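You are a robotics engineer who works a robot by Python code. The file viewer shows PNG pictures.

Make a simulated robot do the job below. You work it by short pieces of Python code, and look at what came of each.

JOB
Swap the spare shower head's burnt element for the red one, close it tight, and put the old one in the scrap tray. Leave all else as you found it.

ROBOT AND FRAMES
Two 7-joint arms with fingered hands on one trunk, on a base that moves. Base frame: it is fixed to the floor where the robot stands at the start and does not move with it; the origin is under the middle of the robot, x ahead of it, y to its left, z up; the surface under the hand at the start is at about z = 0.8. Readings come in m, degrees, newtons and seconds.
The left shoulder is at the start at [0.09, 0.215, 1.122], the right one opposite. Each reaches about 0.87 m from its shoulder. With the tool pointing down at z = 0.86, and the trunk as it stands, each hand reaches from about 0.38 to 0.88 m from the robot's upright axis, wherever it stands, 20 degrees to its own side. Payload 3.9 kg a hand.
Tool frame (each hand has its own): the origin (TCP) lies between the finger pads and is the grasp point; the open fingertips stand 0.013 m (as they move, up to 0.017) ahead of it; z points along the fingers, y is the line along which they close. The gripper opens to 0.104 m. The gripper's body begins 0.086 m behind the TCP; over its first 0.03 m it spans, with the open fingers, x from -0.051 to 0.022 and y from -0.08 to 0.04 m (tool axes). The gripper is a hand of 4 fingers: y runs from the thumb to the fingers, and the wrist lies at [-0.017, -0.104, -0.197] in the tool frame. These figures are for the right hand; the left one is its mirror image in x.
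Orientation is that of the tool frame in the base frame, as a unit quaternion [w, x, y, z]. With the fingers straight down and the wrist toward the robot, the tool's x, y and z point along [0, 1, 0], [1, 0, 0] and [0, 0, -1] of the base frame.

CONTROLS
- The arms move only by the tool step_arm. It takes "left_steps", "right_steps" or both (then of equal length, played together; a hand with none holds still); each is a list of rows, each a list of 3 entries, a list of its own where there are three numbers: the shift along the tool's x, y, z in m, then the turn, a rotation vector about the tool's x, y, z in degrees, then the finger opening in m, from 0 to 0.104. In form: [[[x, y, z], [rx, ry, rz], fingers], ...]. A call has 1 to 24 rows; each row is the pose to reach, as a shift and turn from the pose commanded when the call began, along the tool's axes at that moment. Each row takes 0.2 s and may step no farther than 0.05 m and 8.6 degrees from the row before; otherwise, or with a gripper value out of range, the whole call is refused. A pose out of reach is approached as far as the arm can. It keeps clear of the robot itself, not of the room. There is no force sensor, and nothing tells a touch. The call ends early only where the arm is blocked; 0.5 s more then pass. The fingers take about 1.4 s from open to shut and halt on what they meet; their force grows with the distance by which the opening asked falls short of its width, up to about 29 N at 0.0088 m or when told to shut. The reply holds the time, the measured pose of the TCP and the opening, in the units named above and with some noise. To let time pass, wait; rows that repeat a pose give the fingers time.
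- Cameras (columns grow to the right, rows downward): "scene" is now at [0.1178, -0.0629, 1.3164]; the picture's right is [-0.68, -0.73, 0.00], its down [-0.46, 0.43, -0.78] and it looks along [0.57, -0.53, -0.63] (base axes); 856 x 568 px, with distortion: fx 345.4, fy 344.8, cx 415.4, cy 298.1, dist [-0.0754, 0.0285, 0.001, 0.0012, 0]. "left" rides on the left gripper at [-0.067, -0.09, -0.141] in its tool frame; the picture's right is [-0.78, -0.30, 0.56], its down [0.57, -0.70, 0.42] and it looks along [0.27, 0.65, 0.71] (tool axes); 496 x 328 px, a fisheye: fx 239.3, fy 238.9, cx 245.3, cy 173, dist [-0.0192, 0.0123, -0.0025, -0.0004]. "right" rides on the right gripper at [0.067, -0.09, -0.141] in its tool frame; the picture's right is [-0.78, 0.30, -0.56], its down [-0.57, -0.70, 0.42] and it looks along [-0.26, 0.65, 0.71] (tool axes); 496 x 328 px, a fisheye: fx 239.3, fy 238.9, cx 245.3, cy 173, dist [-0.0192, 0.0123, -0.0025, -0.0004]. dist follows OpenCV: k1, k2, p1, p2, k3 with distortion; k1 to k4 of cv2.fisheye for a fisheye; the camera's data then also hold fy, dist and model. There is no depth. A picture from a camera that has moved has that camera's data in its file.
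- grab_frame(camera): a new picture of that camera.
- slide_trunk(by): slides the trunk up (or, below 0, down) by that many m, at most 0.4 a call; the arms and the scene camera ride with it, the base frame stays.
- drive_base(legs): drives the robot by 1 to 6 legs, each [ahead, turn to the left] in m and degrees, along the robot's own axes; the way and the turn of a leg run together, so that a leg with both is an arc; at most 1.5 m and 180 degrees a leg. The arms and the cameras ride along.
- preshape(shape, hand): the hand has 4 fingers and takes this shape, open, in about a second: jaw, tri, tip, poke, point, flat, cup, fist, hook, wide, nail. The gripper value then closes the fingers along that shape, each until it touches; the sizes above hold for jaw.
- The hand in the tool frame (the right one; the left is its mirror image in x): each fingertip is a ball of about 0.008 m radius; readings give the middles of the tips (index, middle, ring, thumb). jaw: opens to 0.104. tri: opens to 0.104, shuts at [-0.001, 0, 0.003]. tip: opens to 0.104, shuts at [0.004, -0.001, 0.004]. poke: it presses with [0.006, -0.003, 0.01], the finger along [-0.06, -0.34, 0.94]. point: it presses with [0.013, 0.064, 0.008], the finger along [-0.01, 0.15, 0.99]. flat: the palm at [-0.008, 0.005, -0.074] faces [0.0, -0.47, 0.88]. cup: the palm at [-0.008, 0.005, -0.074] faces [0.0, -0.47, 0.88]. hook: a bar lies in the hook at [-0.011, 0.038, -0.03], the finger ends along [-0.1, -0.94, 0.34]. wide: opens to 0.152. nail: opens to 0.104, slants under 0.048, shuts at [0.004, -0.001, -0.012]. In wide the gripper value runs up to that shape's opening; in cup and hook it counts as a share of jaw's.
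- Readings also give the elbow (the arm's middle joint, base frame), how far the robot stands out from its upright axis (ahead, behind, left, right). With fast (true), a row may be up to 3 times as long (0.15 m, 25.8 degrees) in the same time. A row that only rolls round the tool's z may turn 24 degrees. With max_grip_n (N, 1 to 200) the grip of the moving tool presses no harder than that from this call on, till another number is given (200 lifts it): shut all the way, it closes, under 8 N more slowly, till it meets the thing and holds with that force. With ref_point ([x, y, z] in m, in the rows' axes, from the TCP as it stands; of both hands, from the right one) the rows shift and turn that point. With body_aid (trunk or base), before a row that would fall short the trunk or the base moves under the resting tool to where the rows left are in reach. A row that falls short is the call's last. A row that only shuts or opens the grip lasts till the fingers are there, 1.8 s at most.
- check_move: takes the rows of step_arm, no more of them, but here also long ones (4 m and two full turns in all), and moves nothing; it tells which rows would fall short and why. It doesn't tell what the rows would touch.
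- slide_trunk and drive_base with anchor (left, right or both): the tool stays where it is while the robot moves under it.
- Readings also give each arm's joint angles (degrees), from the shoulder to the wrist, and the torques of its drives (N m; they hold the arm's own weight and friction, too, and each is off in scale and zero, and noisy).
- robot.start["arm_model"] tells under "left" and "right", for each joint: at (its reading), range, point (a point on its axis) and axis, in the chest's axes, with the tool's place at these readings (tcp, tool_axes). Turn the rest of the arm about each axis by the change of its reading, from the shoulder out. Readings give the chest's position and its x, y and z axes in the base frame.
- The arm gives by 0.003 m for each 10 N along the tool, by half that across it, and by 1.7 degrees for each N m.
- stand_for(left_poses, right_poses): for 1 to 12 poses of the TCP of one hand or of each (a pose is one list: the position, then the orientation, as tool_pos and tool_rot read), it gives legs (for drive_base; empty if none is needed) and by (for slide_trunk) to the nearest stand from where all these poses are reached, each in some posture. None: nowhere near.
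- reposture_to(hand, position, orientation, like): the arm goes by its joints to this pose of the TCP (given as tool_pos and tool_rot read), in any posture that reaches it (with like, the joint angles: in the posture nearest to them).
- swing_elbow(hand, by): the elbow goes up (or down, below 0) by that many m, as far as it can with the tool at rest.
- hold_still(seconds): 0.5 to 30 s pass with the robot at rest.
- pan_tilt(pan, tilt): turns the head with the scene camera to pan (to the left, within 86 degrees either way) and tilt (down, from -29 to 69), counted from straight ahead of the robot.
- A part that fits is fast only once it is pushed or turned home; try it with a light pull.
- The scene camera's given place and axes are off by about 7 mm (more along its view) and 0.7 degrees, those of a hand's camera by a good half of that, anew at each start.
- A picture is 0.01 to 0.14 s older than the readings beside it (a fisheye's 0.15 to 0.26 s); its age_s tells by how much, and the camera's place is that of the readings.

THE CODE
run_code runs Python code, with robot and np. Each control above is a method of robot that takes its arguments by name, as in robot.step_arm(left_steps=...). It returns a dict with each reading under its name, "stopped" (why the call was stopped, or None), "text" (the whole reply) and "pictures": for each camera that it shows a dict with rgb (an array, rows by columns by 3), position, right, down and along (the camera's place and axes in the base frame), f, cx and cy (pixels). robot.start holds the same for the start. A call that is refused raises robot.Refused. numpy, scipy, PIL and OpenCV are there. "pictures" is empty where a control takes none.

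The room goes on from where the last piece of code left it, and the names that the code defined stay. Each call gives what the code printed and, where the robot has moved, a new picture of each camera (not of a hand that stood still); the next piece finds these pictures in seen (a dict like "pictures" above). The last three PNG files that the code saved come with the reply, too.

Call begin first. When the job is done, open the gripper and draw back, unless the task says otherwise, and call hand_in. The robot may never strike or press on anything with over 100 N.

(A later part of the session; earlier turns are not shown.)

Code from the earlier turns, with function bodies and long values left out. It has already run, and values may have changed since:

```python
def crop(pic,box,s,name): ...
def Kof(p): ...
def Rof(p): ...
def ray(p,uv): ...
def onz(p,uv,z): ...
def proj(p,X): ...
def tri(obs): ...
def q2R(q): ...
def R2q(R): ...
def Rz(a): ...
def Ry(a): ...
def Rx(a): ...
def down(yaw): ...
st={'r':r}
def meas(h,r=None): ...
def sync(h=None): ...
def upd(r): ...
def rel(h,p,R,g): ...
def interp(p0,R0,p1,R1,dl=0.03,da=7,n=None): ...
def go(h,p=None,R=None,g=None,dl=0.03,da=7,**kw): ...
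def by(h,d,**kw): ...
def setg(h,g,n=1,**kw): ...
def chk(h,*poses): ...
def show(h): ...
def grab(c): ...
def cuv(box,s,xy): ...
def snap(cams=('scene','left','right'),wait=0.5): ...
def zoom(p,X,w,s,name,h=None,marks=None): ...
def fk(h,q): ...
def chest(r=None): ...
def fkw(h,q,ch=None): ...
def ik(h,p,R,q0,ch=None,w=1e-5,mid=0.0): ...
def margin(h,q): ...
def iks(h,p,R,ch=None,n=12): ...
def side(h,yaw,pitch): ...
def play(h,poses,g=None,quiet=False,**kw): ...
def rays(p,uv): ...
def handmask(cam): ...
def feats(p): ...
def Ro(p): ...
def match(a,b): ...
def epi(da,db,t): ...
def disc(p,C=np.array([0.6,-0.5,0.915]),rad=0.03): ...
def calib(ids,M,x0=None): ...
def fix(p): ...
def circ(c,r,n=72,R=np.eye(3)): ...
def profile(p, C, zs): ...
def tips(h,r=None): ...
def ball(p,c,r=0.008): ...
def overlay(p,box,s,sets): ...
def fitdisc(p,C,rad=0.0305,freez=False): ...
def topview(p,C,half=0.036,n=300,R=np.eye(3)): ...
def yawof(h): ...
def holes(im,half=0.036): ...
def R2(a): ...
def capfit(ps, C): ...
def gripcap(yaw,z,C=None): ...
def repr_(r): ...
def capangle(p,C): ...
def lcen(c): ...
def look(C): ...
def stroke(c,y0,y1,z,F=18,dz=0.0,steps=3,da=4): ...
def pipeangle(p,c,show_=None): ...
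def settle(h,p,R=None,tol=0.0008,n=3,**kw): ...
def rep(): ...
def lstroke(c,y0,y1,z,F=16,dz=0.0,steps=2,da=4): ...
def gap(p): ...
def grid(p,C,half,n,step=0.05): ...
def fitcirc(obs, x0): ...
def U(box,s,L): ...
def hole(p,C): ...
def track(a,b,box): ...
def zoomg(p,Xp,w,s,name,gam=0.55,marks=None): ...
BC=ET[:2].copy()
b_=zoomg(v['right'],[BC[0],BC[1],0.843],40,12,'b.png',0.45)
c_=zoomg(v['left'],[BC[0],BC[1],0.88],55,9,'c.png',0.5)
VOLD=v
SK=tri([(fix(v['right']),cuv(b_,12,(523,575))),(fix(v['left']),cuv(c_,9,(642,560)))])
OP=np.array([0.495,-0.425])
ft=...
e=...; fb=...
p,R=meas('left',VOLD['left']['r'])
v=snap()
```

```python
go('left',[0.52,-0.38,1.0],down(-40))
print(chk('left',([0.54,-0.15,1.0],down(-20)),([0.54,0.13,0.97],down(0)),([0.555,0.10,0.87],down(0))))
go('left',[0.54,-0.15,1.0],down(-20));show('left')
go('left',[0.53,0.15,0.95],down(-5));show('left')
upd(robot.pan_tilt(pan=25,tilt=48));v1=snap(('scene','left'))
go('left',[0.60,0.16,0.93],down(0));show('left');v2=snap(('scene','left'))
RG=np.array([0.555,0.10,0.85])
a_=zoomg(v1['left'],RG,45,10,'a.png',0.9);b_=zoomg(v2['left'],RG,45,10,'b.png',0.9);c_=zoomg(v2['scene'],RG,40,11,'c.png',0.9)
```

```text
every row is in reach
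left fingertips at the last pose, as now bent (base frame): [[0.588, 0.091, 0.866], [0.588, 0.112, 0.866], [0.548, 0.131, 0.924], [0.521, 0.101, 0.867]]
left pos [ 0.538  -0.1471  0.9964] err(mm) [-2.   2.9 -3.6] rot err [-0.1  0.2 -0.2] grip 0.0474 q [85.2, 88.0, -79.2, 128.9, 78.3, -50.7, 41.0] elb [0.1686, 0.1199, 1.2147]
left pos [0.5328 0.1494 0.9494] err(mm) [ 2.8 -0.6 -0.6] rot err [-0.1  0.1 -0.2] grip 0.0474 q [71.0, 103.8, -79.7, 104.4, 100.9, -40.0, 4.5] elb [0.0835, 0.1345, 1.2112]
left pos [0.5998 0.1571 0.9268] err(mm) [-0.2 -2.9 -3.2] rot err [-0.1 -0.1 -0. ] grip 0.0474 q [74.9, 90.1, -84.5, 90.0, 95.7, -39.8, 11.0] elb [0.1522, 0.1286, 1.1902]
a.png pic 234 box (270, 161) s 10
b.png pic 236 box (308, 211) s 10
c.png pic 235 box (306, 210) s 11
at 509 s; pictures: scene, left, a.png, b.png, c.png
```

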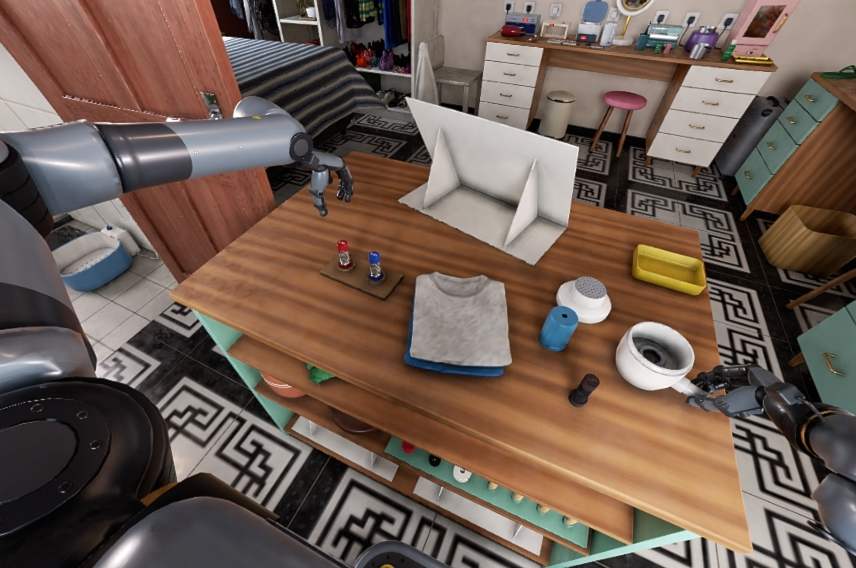

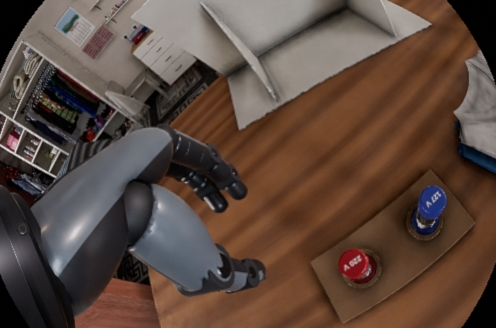

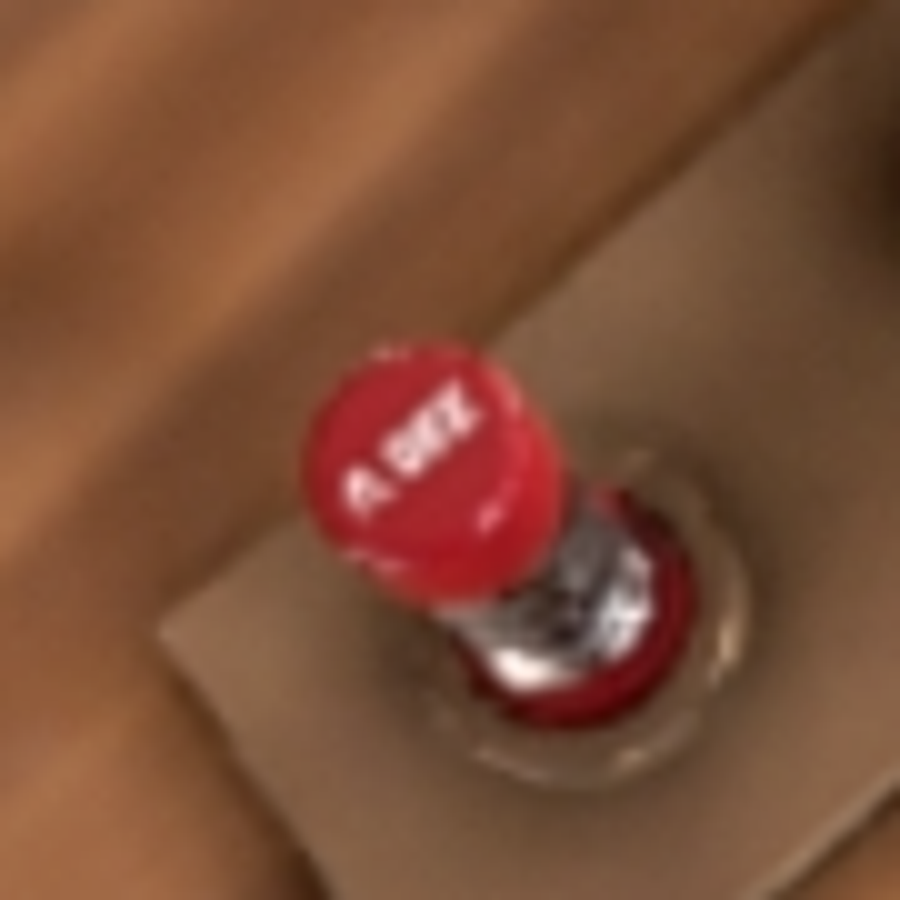

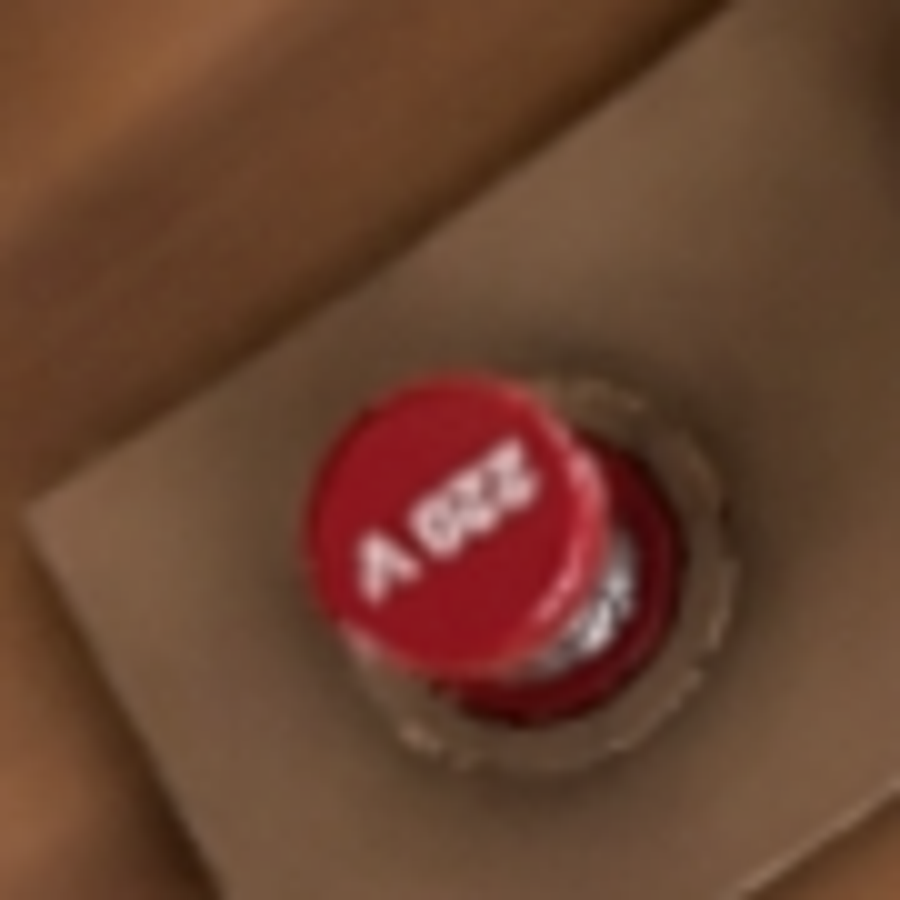

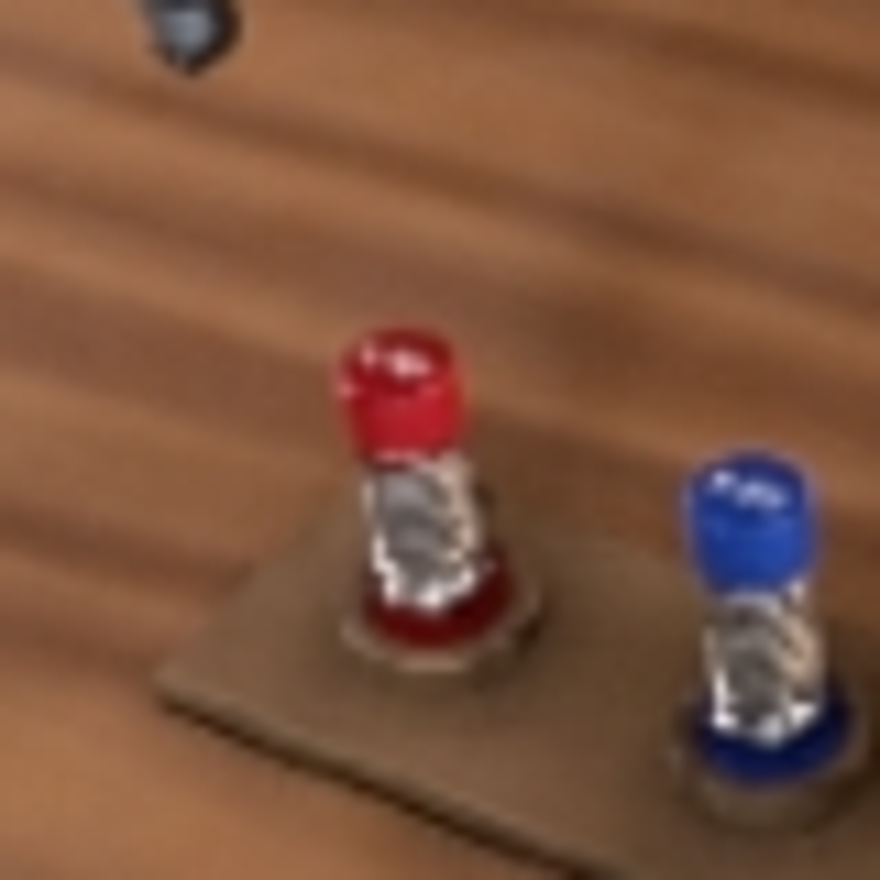

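```python
RT,res=tri([(fix(v1['left']),cuv(a_,10,(415,457))),(fix(v2['left']),cuv(b_,10,(447,522))),(fix(v2['scene']),cuv(c_,11,(398,365)))]);print(RT,res)
assert abs(RT[2]-0.872)<0.006 and max(res)<0.002
go('left',[RT[0],RT[1],0.92],down(0),g=0.05,dl=0.02)
print(settle('left',[RT[0],RT[1],RT[2]-0.0055],dl=0.012))
setg('left',0.012,1,max_grip_n=5);setg('left',0.012,1);print(st['r']['left_fingertips']);setg('left',0.006,2,max_grip_n=18);rep();print(st['r']['left_fingertips'])
v0=snap(('scene','left'))
by('left',[0,0,0.004],dl=0.002);rep();by('left',[0,0,0.010],dl=0.003);rep()
v=snap(('scene','left'))
zoomg(v['scene'],RT-[0,0,0.02],45,10,'a.png',0.9);zoomg(v['left'],RT-[0,0,0.02],55,9,'b.png',0.8)
```

```text
[0.5457 0.101  0.8775] [0.0009, 0.0004, 0.0005]
[-0.0006  0.0016  0.001 ]
[[-0.0084, 0.016, 0.0052], [0.011, 0.0157, 0.0043], [0.0301, -0.006, -0.0614], [-0.0006, -0.017, 0.0032]]
L [0.5453 0.1026 0.8727] err [ 0.5  1.4 -1.1] yaw 0.0 [-0.1 -0.2  0. ] g 0.0155 [16.88, 6.85, 14.22, 0.6, -1.5, 0.52, 0.13] | R [ 0.5  0.3 -0.2] [-0.1 -0.2 -0.1] 0.0154
[[-0.0075, 0.0141, 0.0049], [0.0102, 0.0149, 0.0029], [0.0294, -0.0051, -0.0628], [-0.0001, -0.0159, 0.0031]]
L [0.5461 0.1013 0.8772] err [ 1.3  0.1 -0.6] yaw 0.0 [-0.1 -0.2  0. ] g 0.0154 [18.01, 7.03, 14.32, 0.15, -1.38, 0.42, 0.09] | R [ 0.5  0.3 -0.1] [-0.1 -0.2 -0.1] 0.0154
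L [0.5441 0.1016 0.8893] err [-0.7  0.4  1.5] yaw 0.0 [-0.1 -0.2  0. ] g 0.0154 [17.79, 7.05, 14.36, 0.7, -1.53, 0.44, 0.06] | R [ 0.5  0.3 -0.1] [-0.1 -0.2 -0.1] 0.0154
a.png pic 239 box (297, 205) s 10
b.png pic 240 box (203, 179) s 9
at 518 s; pictures: scene, left, a.png, b.png
```

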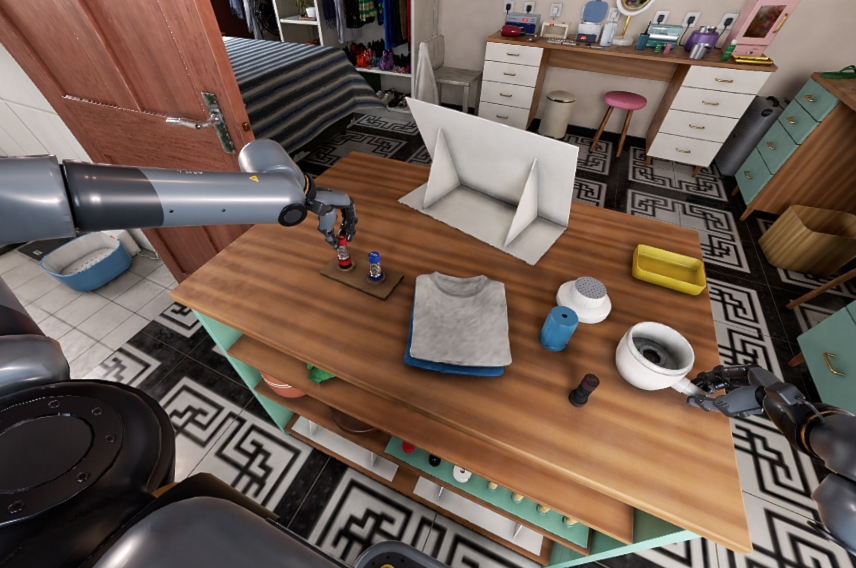

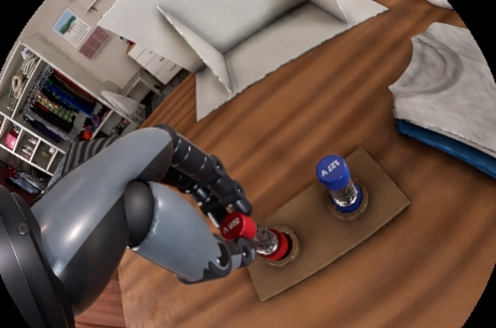

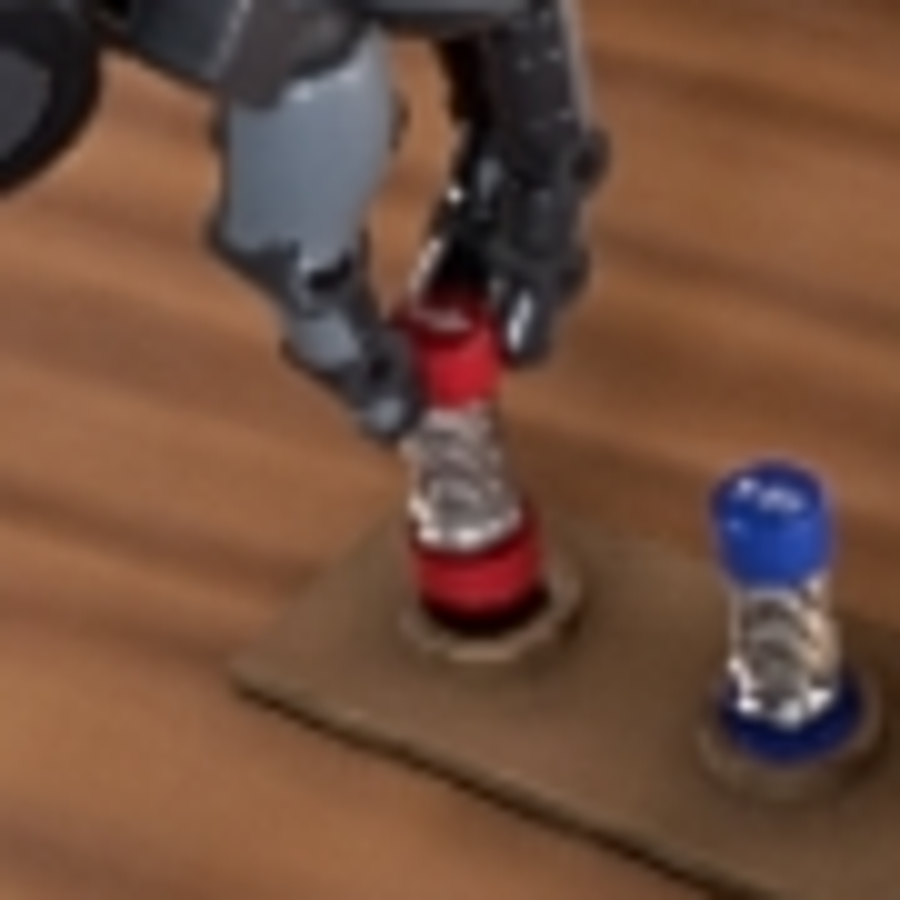

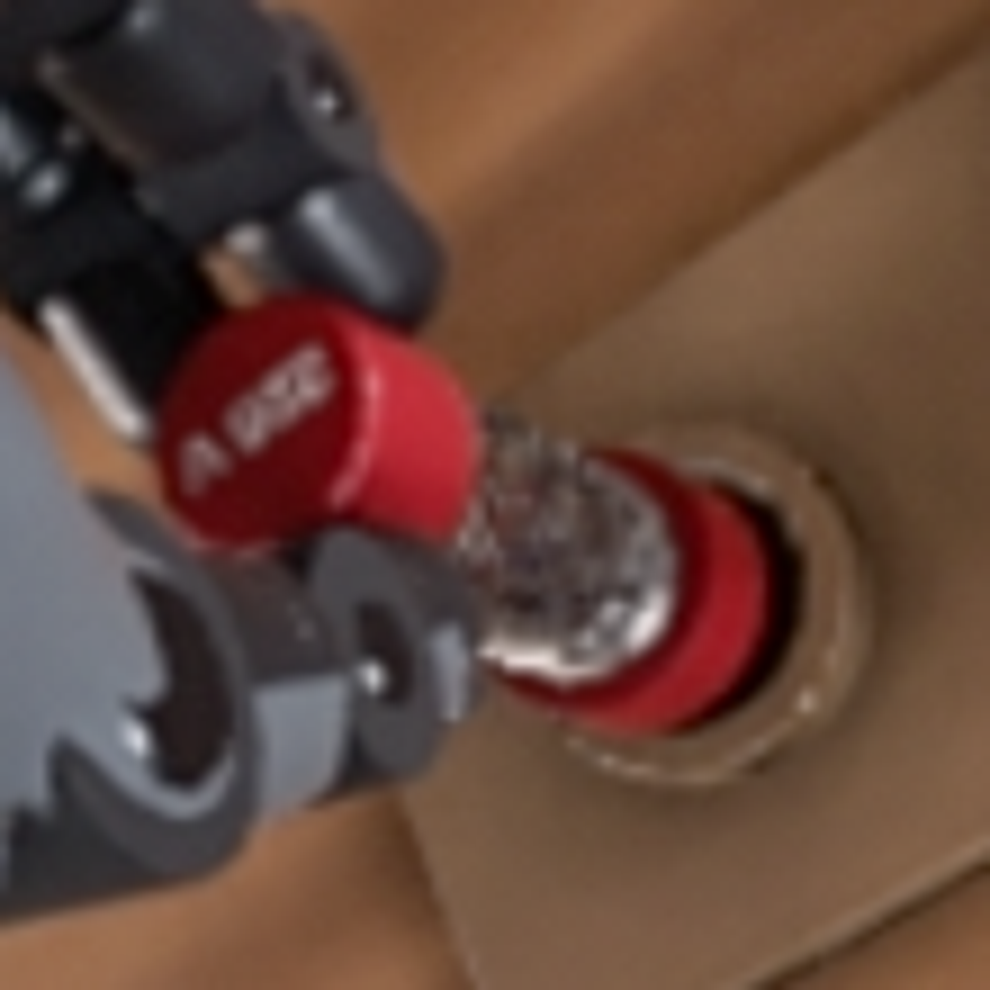

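```python
go('left',[0.545,0.10,0.99],dl=0.02)
upd(robot.pan_tilt(pan=-10,tilt=48))
go('left',[0.55,-0.15,1.0],down(-20));show('left')
go('left',[0.60,-0.45,0.99],down(-25));show('left')
print(settle('left',[0.6125,-0.510,0.972],down(-25),dl=0.015));show('left')
v=snap()
a_=zoomg(v['right'],[BC[0],BC[1],0.935],65,8,'a.png',0.8);b_=zoomg(v['left'],[BC[0],BC[1],0.89],55,9,'b.png',0.6)
```

```text
left pos [ 0.5511 -0.1489  1.0033] err(mm) [1.1 1.1 3.3] rot err [0.1 0.2 0.2] grip 0.0157 q [86.9, 85.8, -79.5, 126.3, 79.4, -52.0, 40.7] elb [0.1739, 0.114, 1.2124]
left pos [ 0.5981 -0.4498  0.9883] err(mm) [-1.9  0.2 -1.7] rot err [-0.2  0.1  0.2] grip 0.0156 q [97.5, 33.8, -82.6, 98.1, 68.3, -60.3, 62.3] elb [0.3485, -0.0773, 1.1988]
[ 0.0004  0.0003 -0.0003]
left pos [ 0.6129 -0.5097  0.9717] err(mm) [ 0.4  0.3 -0.3] rot err [-0.1  0.2  0.2] grip 0.0156 q [98.2, 21.2, -83.1, 85.2, 67.5, -59.9, 62.1] elb [0.3593, -0.1391, 1.1815]
a.png pic 243 box (52, 0) s 8
b.png pic 242 box (228, 193) s 9
at 528 s; pictures: scene, left, a.png, b.png
```

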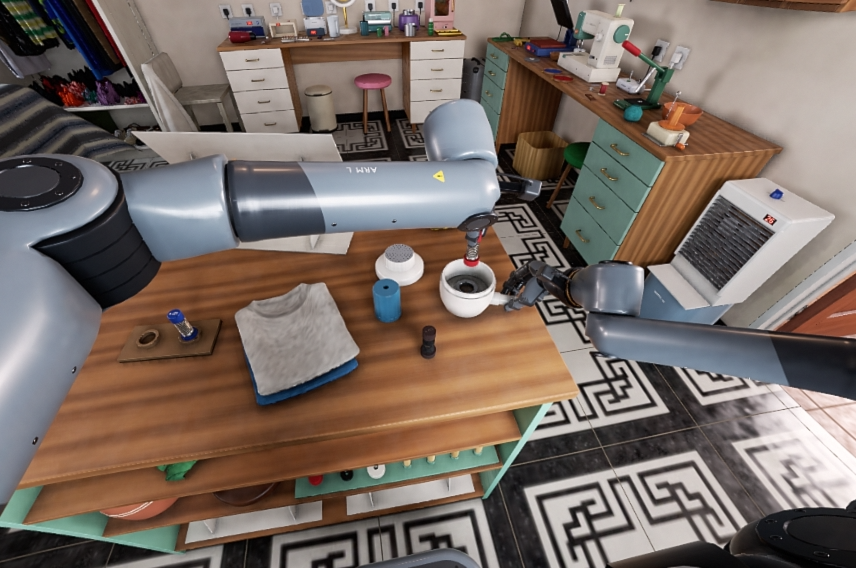

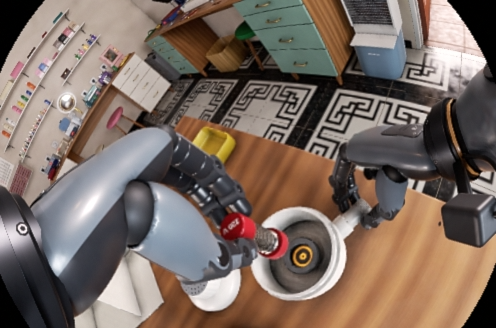

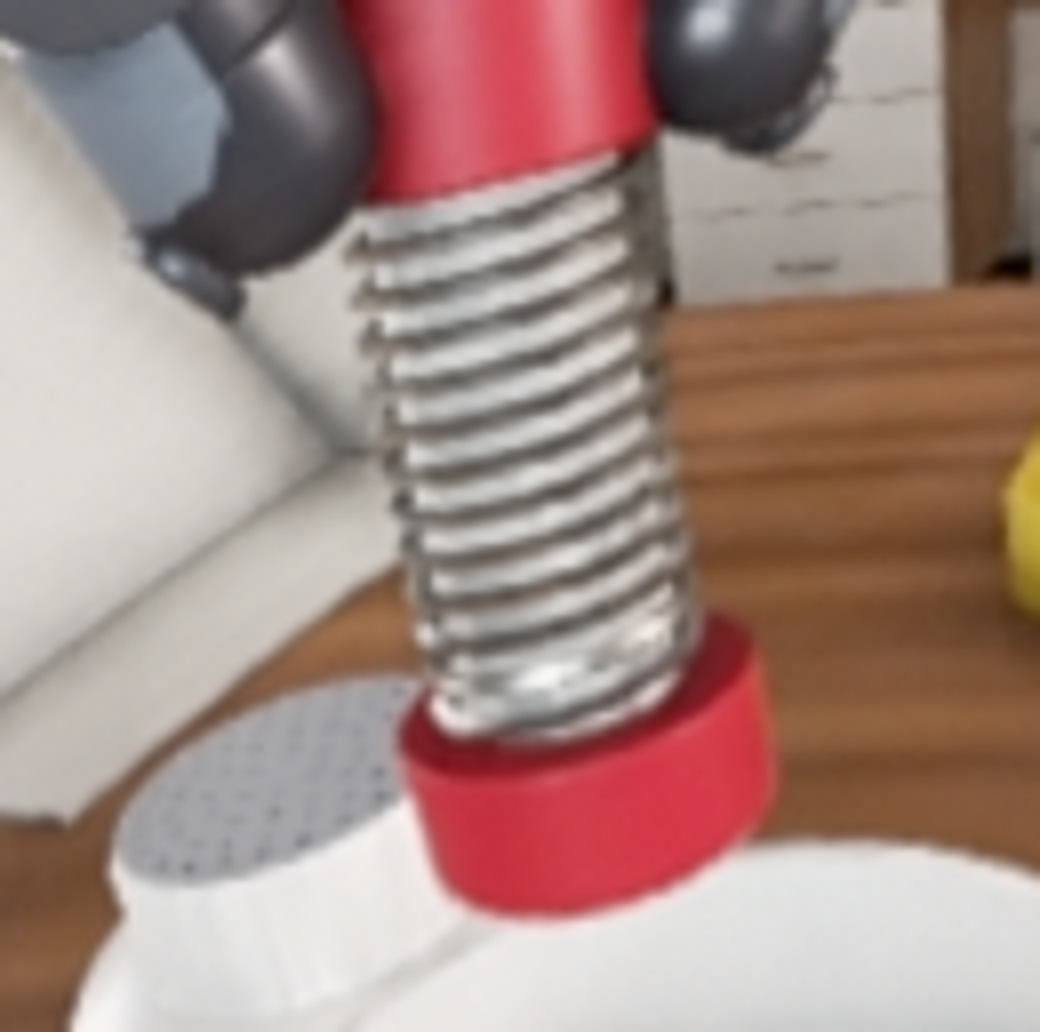

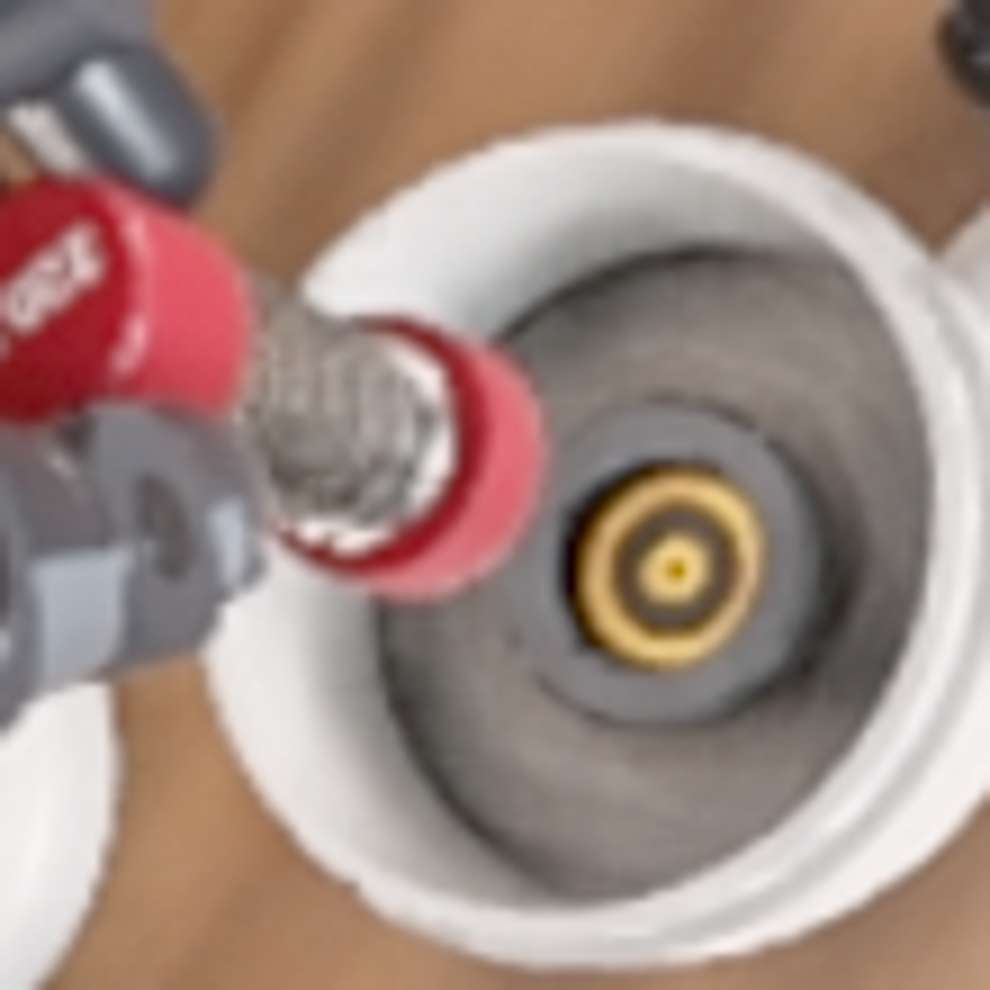

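```python
ft,e=fitcirc([(v['right'],U(a_,8,[(400,740),(500,776),(630,735),(755,655),(720,614)])),(v['left'],U(b_,9,[(385,315),(460,365),(485,445),(455,525),(365,578),(275,530)]))],[0.613,-0.51,0.92,0.0135]);print(ft,e)
fb,e=fitcirc([(v['right'],U(a_,8,[(450,890),(540,917),(665,888),(775,780)])),(v['left'],U(b_,9,[(515,372),(547,455),(510,550),(415,603)]))],[0.613,-0.51,0.91,0.0135]);print(fb,e)
p,R=meas('left');FB=R.T@(fb[:3]-p);print('foot top in tool',R.T@(ft[:3]-p),'bottom',FB)
print('socket by left',onz(fix(v['left']),cuv(b_,9,(676,570)),0.8337))
SKC=np.array([0.6125,-0.5101])
tgt=np.array([SKC[0],SKC[1],0.849])-down(-25)@FB
print(settle('left',tgt,dl=0.01,tol=0.0005));rep()
v=snap()
mk=np.vstack([circ([*SKC,0.843],0.0142,40),circ(meas('left')[0]+meas('left')[1]@FB,0.0136,40)])
a_=zoomg(v['right'],[*SKC,0.85],40,12,'a.png',0.6,mk);b_=zoomg(v['left'],[*SKC,0.85],40,12,'b.png',0.6,mk)
```

```text
[ 0.6132 -0.5102  0.9214  0.0134] 0.48
[ 0.613  -0.5105  0.9097  0.0143] 0.41
foot top in tool [-0.      0.0002  0.05  ] bottom [-0.0003  0.0002  0.0617]
socket by left [ 0.6124 -0.5098  0.8337]
[-0.0008 -0.0015 -0.0008]
L [ 0.6116 -0.5113  0.9099] err [-0.1 -0.6 -0.1] yaw -24.8 [-0.2  0.1  0.2] g 0.0156 [25.67, 5.16, 14.46, 0.59, -1.99, 0.28, 0.1] | R [-1.3  0.   0.3] [ 0.  -0.2  0.1] 0.0153
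a.png pic 246 box (103, 127) s 12
b.png pic 245 box (234, 203) s 12
at 533 s; pictures: scene, left, a.png, b.png
```

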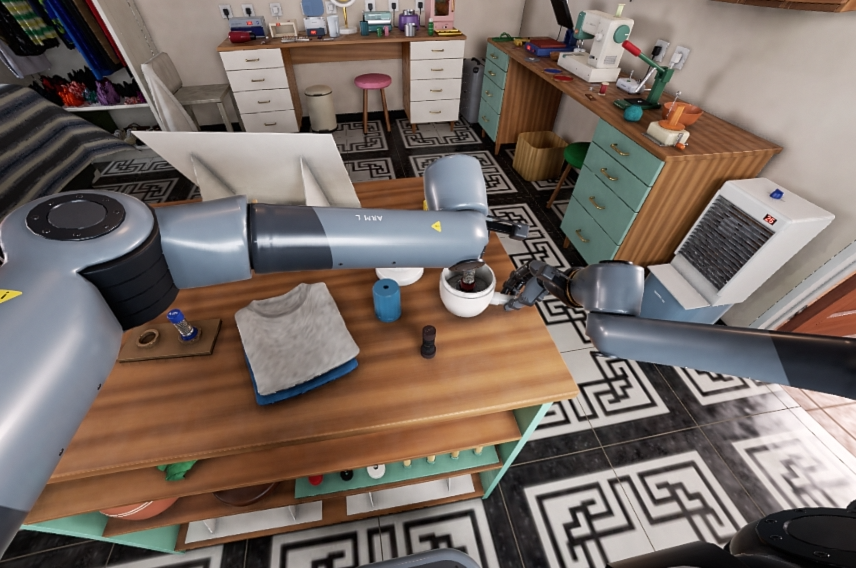

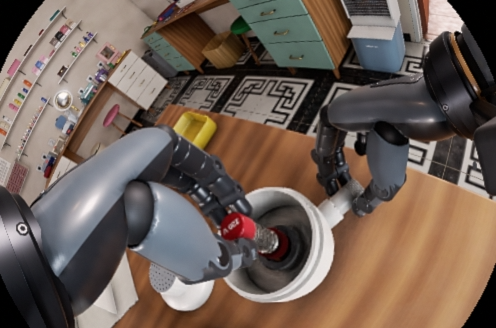

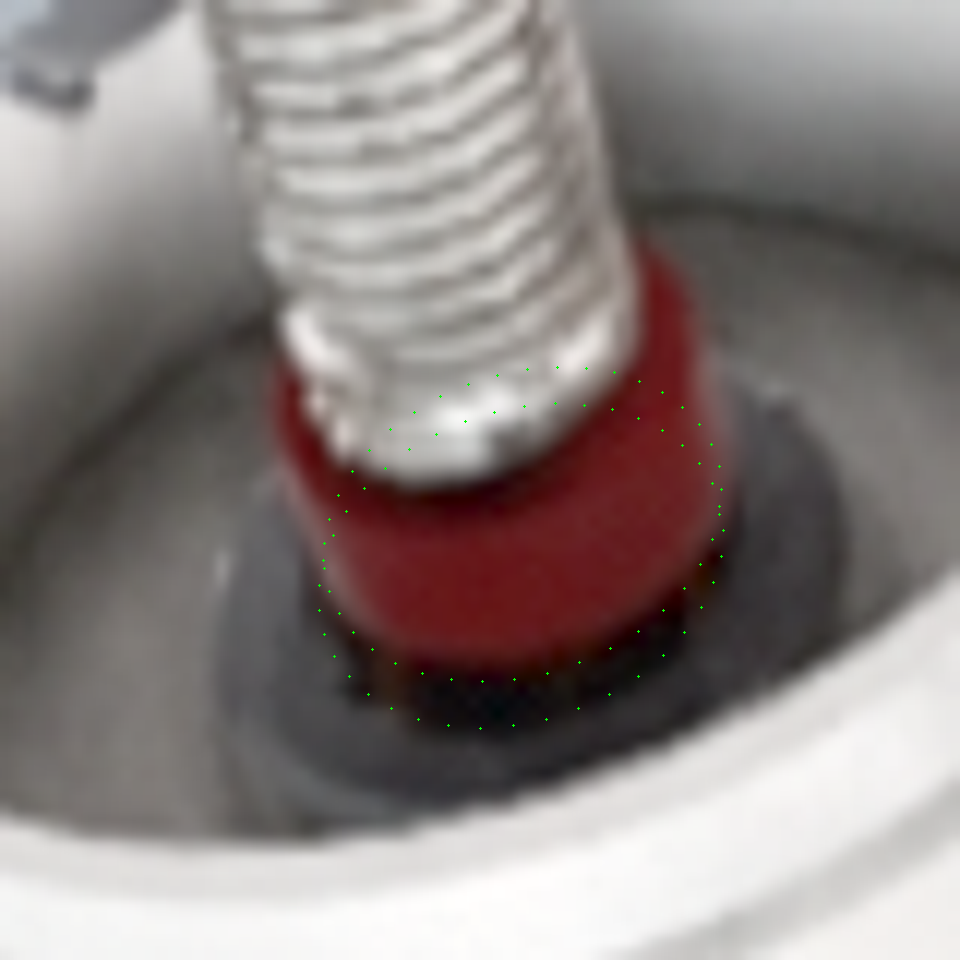

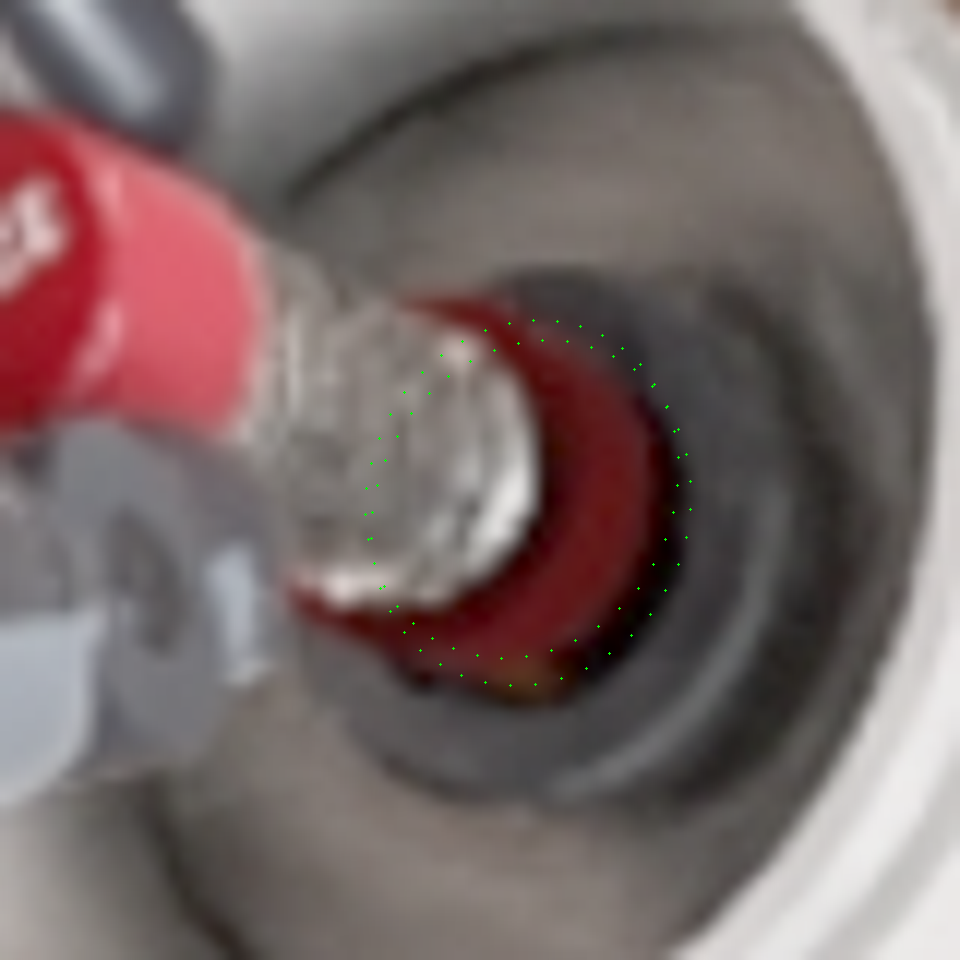

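```python
setg('left',0.006,1,max_grip_n=26)
xy=tgt[:2]+np.array([-0.0002,0.0001])
for zz in (0.907,0.905,0.903,0.901,0.899,0.897):
    go('left',[xy[0],xy[1],zz]);rep()
    if meas('left')[0][2]-zz>0.0025: break
v=snap(('left','right'))
a_=zoomg(v['right'],[*SKC,0.865],55,9,'a.png',0.6);b_=zoomg(v['left'],[*SKC,0.85],40,12,'b.png',0.6)
```

```text
L [ 0.6129 -0.5093  0.9082] err [0.7 0.4 1.2] yaw -24.8 [-0.2  0.1  0.2] g 0.0155 [24.88, 5.49, 14.29, 0.68, -1.99, 0.24, 0.12] | R [-1.1  0.   0.1] [-0.1 -0.1 -0.1] 0.0153
L [ 0.6134 -0.5103  0.9063] err [ 1.2 -0.6  1.3] yaw -24.8 [-0.2  0.1  0.2] g 0.0155 [24.66, 4.94, 14.12, 0.39, -2.08, 0.29, 0.18] | R [-1.1  0.   0.2] [-0.1 -0.1 -0.1] 0.0153
L [ 0.6137 -0.5081  0.9044] err [1.5 1.6 1.4] yaw -24.8 [-0.2  0.1  0.2] g 0.0155 [24.97, 5.05, 14.13, 0.26, -2.06, 0.38, 0.14] | R [-1.1  0.   0.1] [-0.1 -0.1 -0.1] 0.0153
L [ 0.6124 -0.5094  0.902 ] err [0.2 0.3 1. ] yaw -24.8 [-0.1  0.2  0.2] g 0.0155 [24.75, 4.95, 14.17, 0.21, -2.2, 0.44, 0.16] | R [-1.2  0.   0.2] [-0.1 -0.1 -0.1] 0.0153
L [ 0.6131 -0.51    0.9005] err [ 0.9 -0.3  1.5] yaw -24.8 [-0.1  0.2  0.2] g 0.0155 [24.63, 5.13, 14.07, 0.2, -2.12, 0.4, 0.17] | R [-1.2  0.   0.2] [-0.1 -0.1 -0.1] 0.0153
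L [ 0.6133 -0.5099  0.8978] err [ 1.1 -0.2  0.8] yaw -24.8 [-0.1  0.2  0.2] g 0.0155 [24.28, 5.54, 14.18, 0.15, -2.16, 0.38, 0.14] | R [-1.2  0.   0.3] [ 0.1 -0.2 -0.2] 0.0153
a.png pic 248 box (84, 98) s 9
b.png pic 247 box (226, 202) s 12
at 537 s; pictures: scene, left, a.png, b.png
```

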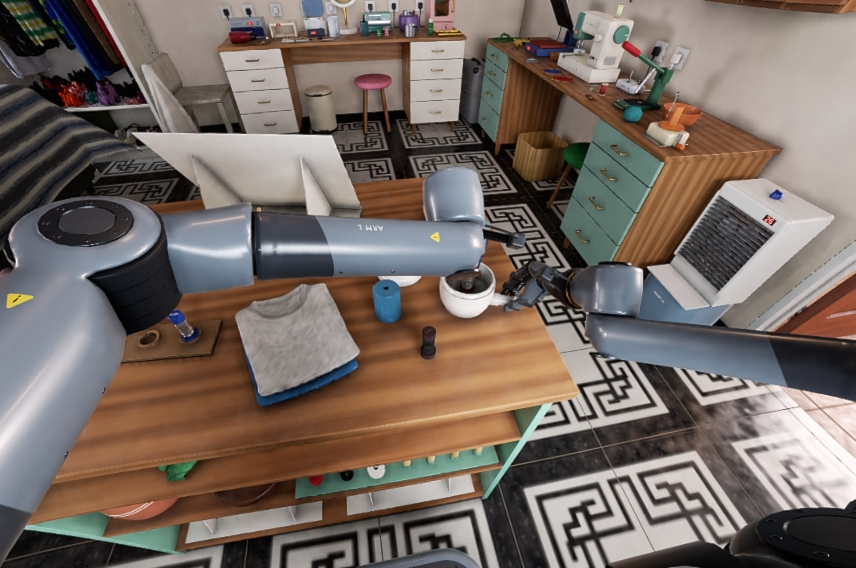

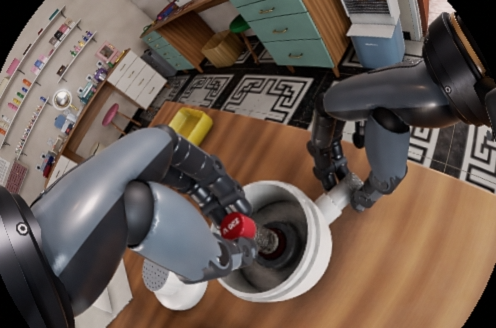

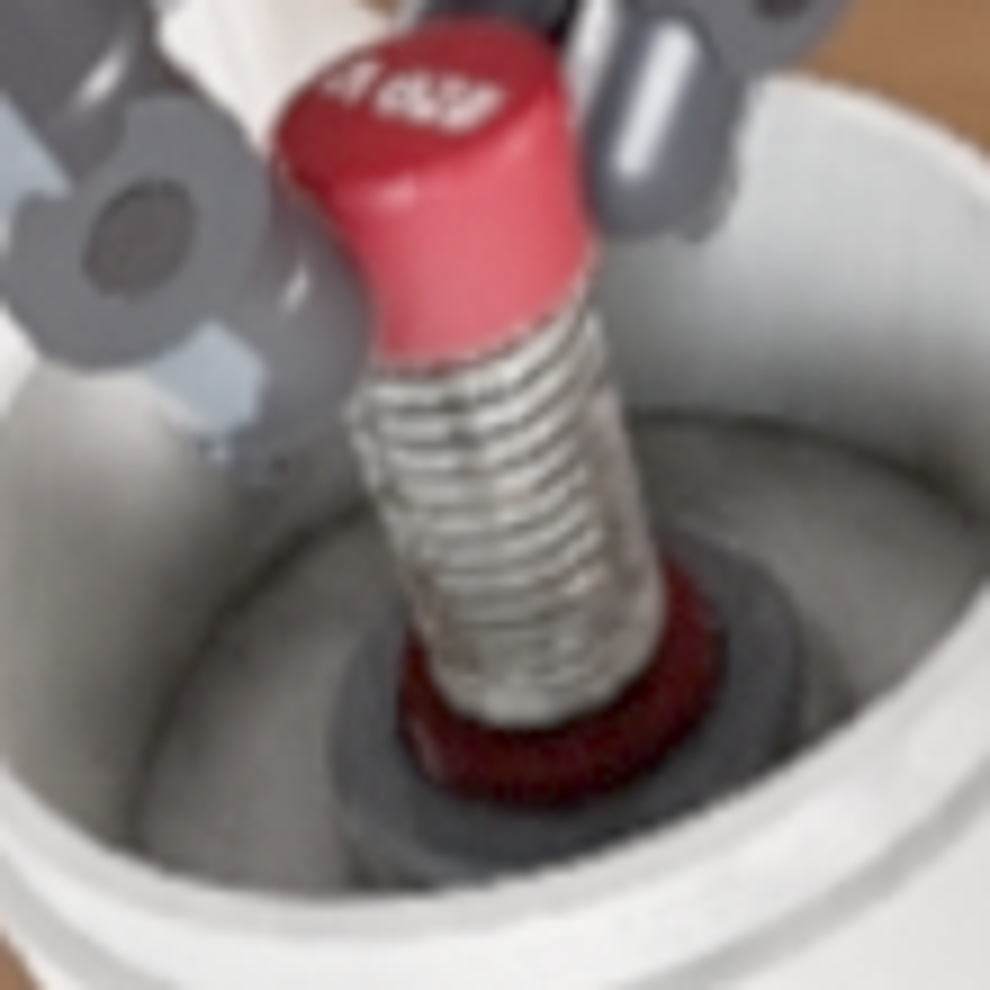

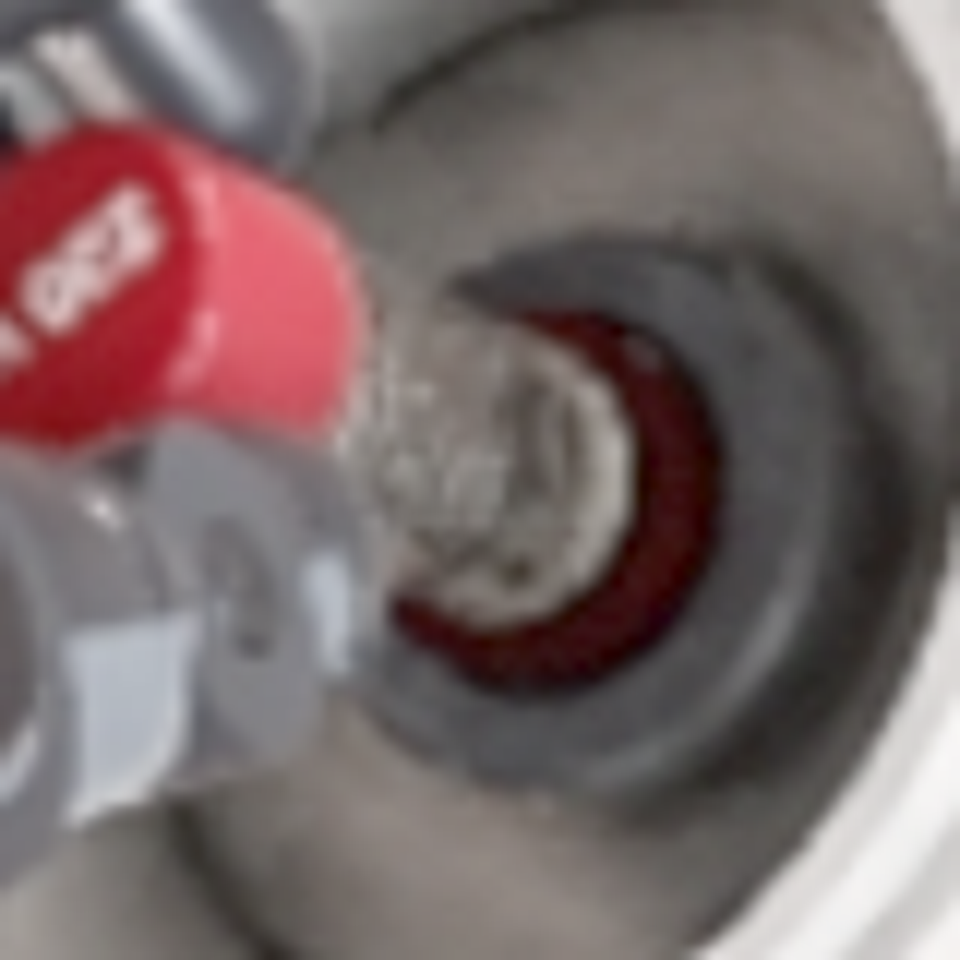

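```python
w0=v['right']
for zz in (0.895,0.893,0.891,0.889):
    go('left',[xy[0],xy[1],zz]);rep();w=snap(('right',),0)['right']
    print('  knob',track(w0,w,(118,100,144,116)),'rim',track(w0,w,(80,175,150,220)),st['r']['left_fingertips'])
go('left',[xy[0],xy[1],0.894]);rep()
v=snap(('left','right'))
a_=zoomg(v['right'],[*SKC,0.865],55,9,'a.png',0.6)
```

```text
L [ 0.612  -0.5091  0.8977] err [-0.2  0.6  2.7] yaw -24.8 [-0.2  0.1  0.2] g 0.0155 [24.61, 5.86, 14.01, 0.77, -2.11, 0.35, 0.14] | R [-1.2  0.   0.2] [-0.1 -0.  -0.1] 0.0153
  knob [0. 0.] rim [0. 0.] [[-0.0075, 0.0141, 0.0049], [0.0107, 0.0141, 0.003], [0.0302, -0.0045, -0.0645], [-0.0002, -0.0165, 0.0022]]
L [ 0.612  -0.5087  0.8972] err [-0.2  1.   4.2] yaw -24.9 [-0.3 -0.   0.1] g 0.0155 [22.92, 5.45, 12.29, 0.31, -1.56, 0.05, 0.1] | R [-1.3  0.1  0.2] [-0.1 -0.  -0.1] 0.0153
  knob [-0.25  2.5 ] rim [0.25 0.  ] [[-0.0075, 0.0144, 0.0043], [0.0107, 0.0141, 0.003], [0.0302, -0.0045, -0.0645], [-0.0002, -0.0165, 0.0022]]
L [ 0.6131 -0.5089  0.896 ] err [0.9 0.8 5. ] yaw -24.9 [-0.4 -0.1  0.1] g 0.014 [20.7, 4.48, 10.7, 0.09, -1.49, 0.18, 0.04] | R [-1.7  0.3  0.4] [-0.1 -0.2 -0.1] 0.0153
  knob [0.   2.25] rim [ 0.25 -0.25] [[-0.0075, 0.0144, 0.0043], [0.0107, 0.0141, 0.003], [0.0302, -0.0045, -0.0645], [-0.0002, -0.0165, 0.0022]]
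L [ 0.6127 -0.5091  0.8956] err [0.5 0.6 6.6] yaw -24.9 [-0.4 -0.2  0.1] g 0.0141 [18.73, 3.81, 9.24, 0.32, -1.04, 0.16, 0.11] | R [-1.8  0.3  0.1] [-0.1 -0.2 -0.1] 0.0153
  knob [0.5 2. ] rim [ 0.5 -1. ] [[-0.0075, 0.0144, 0.0043], [0.0107, 0.0141, 0.003], [0.0302, -0.0045, -0.0645], [-0.0002, -0.0165, 0.0022]]
L [ 0.6133 -0.5092  0.8961] err [1.1 0.5 2.1] yaw -24.9 [-0.3 -0.   0.1] g 0.0141 [23.86, 4.81, 13.09, 0.11, -1.71, 0.21, 0.05] | R [-1.4  0.2  0.3] [ 0.  -0.2 -0.4] 0.0153
a.png pic 254 box (85, 98) s 9
at 540 s; pictures: scene, a.png
```

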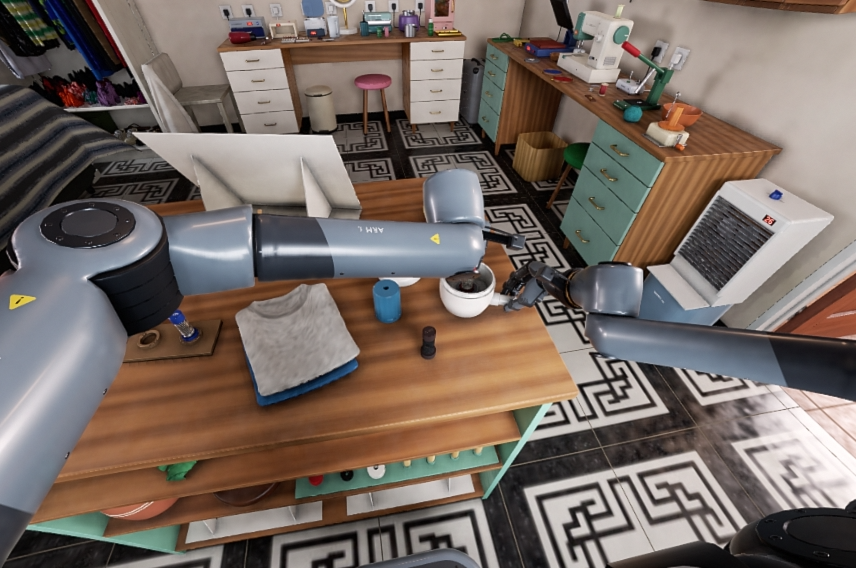

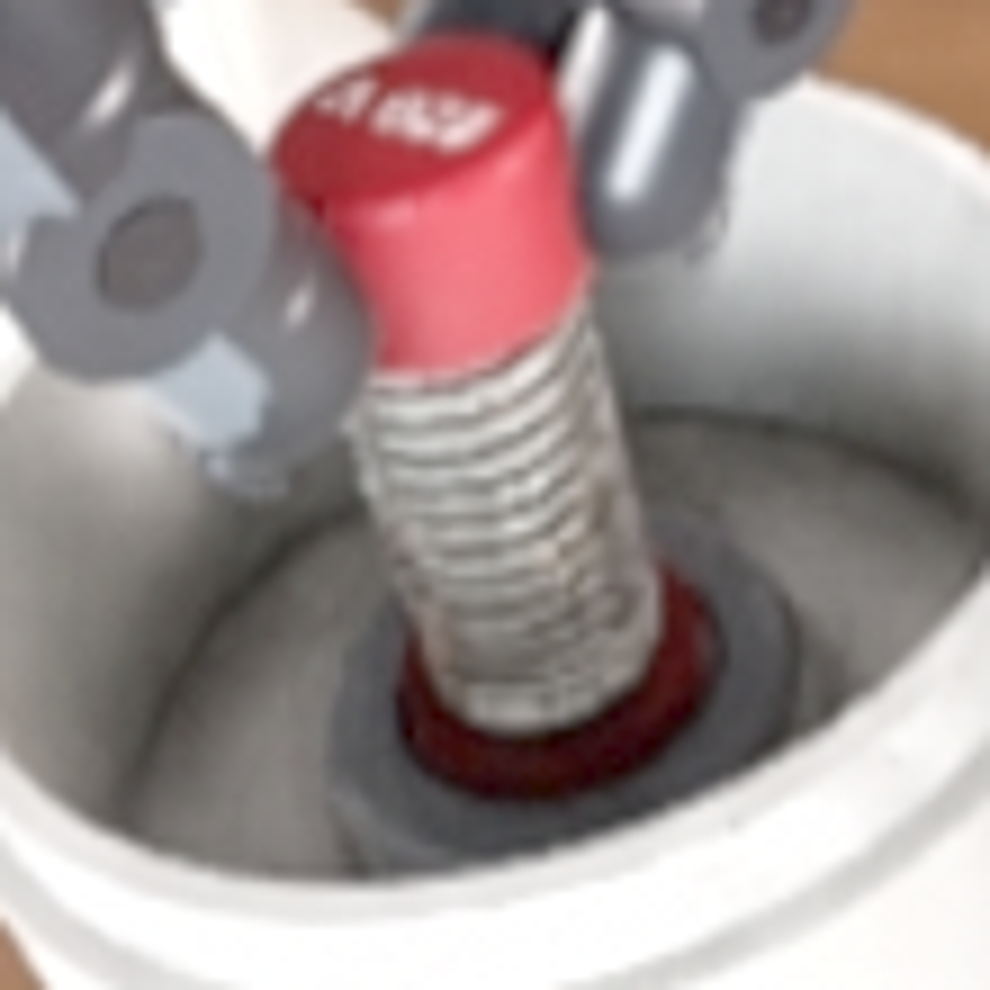

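```python
w0=v['right']
for zz in (0.896,0.898,0.900):
    go('left',[xy[0],xy[1],zz]);rep();w=snap(('right',),0)['right']
    print('  knob',track(w0,w,(118,102,144,118)),'rim',track(w0,w,(80,175,150,220)))
```

```text
L [ 0.6124 -0.5096  0.8967] err [0.2 0.1 0.7] yaw -24.9 [-0.2  0.   0.1] g 0.014 [24.73, 5.3, 13.43, 0.23, -2.0, 0.32, 0.09] | R [-1.2  0.1  0.5] [ 0.  -0.2 -0.4] 0.0153
  knob [-0.25  0.  ] rim [-0.25  0.25]
L [ 0.6123 -0.5097  0.8971] err [ 0.1 -0.  -0.9] yaw -25.0 [-0.1  0.2 -0. ] g 0.0144 [27.02, 6.0, 15.54, 0.56, -2.2, 0.28, 0.11] | R [-1.  -0.1  0.4] [ 0.  -0.2 -0.4] 0.0153
  knob [-0.25  0.  ] rim [-0.25  0.25]
L [ 0.613  -0.5109  0.8991] err [ 0.8 -1.2 -0.9] yaw -25.0 [-0.1  0.2 -0. ] g 0.0143 [28.27, 5.61, 16.15, 0.22, -2.58, 0.37, 0.12] | R [-0.9  0.2  0.6] [ 0.  -0.1 -0.2] 0.0153
  knob [ 0.  -0.5] rim [-0.5  -0.25]
at 541 s; pictures: scene
```

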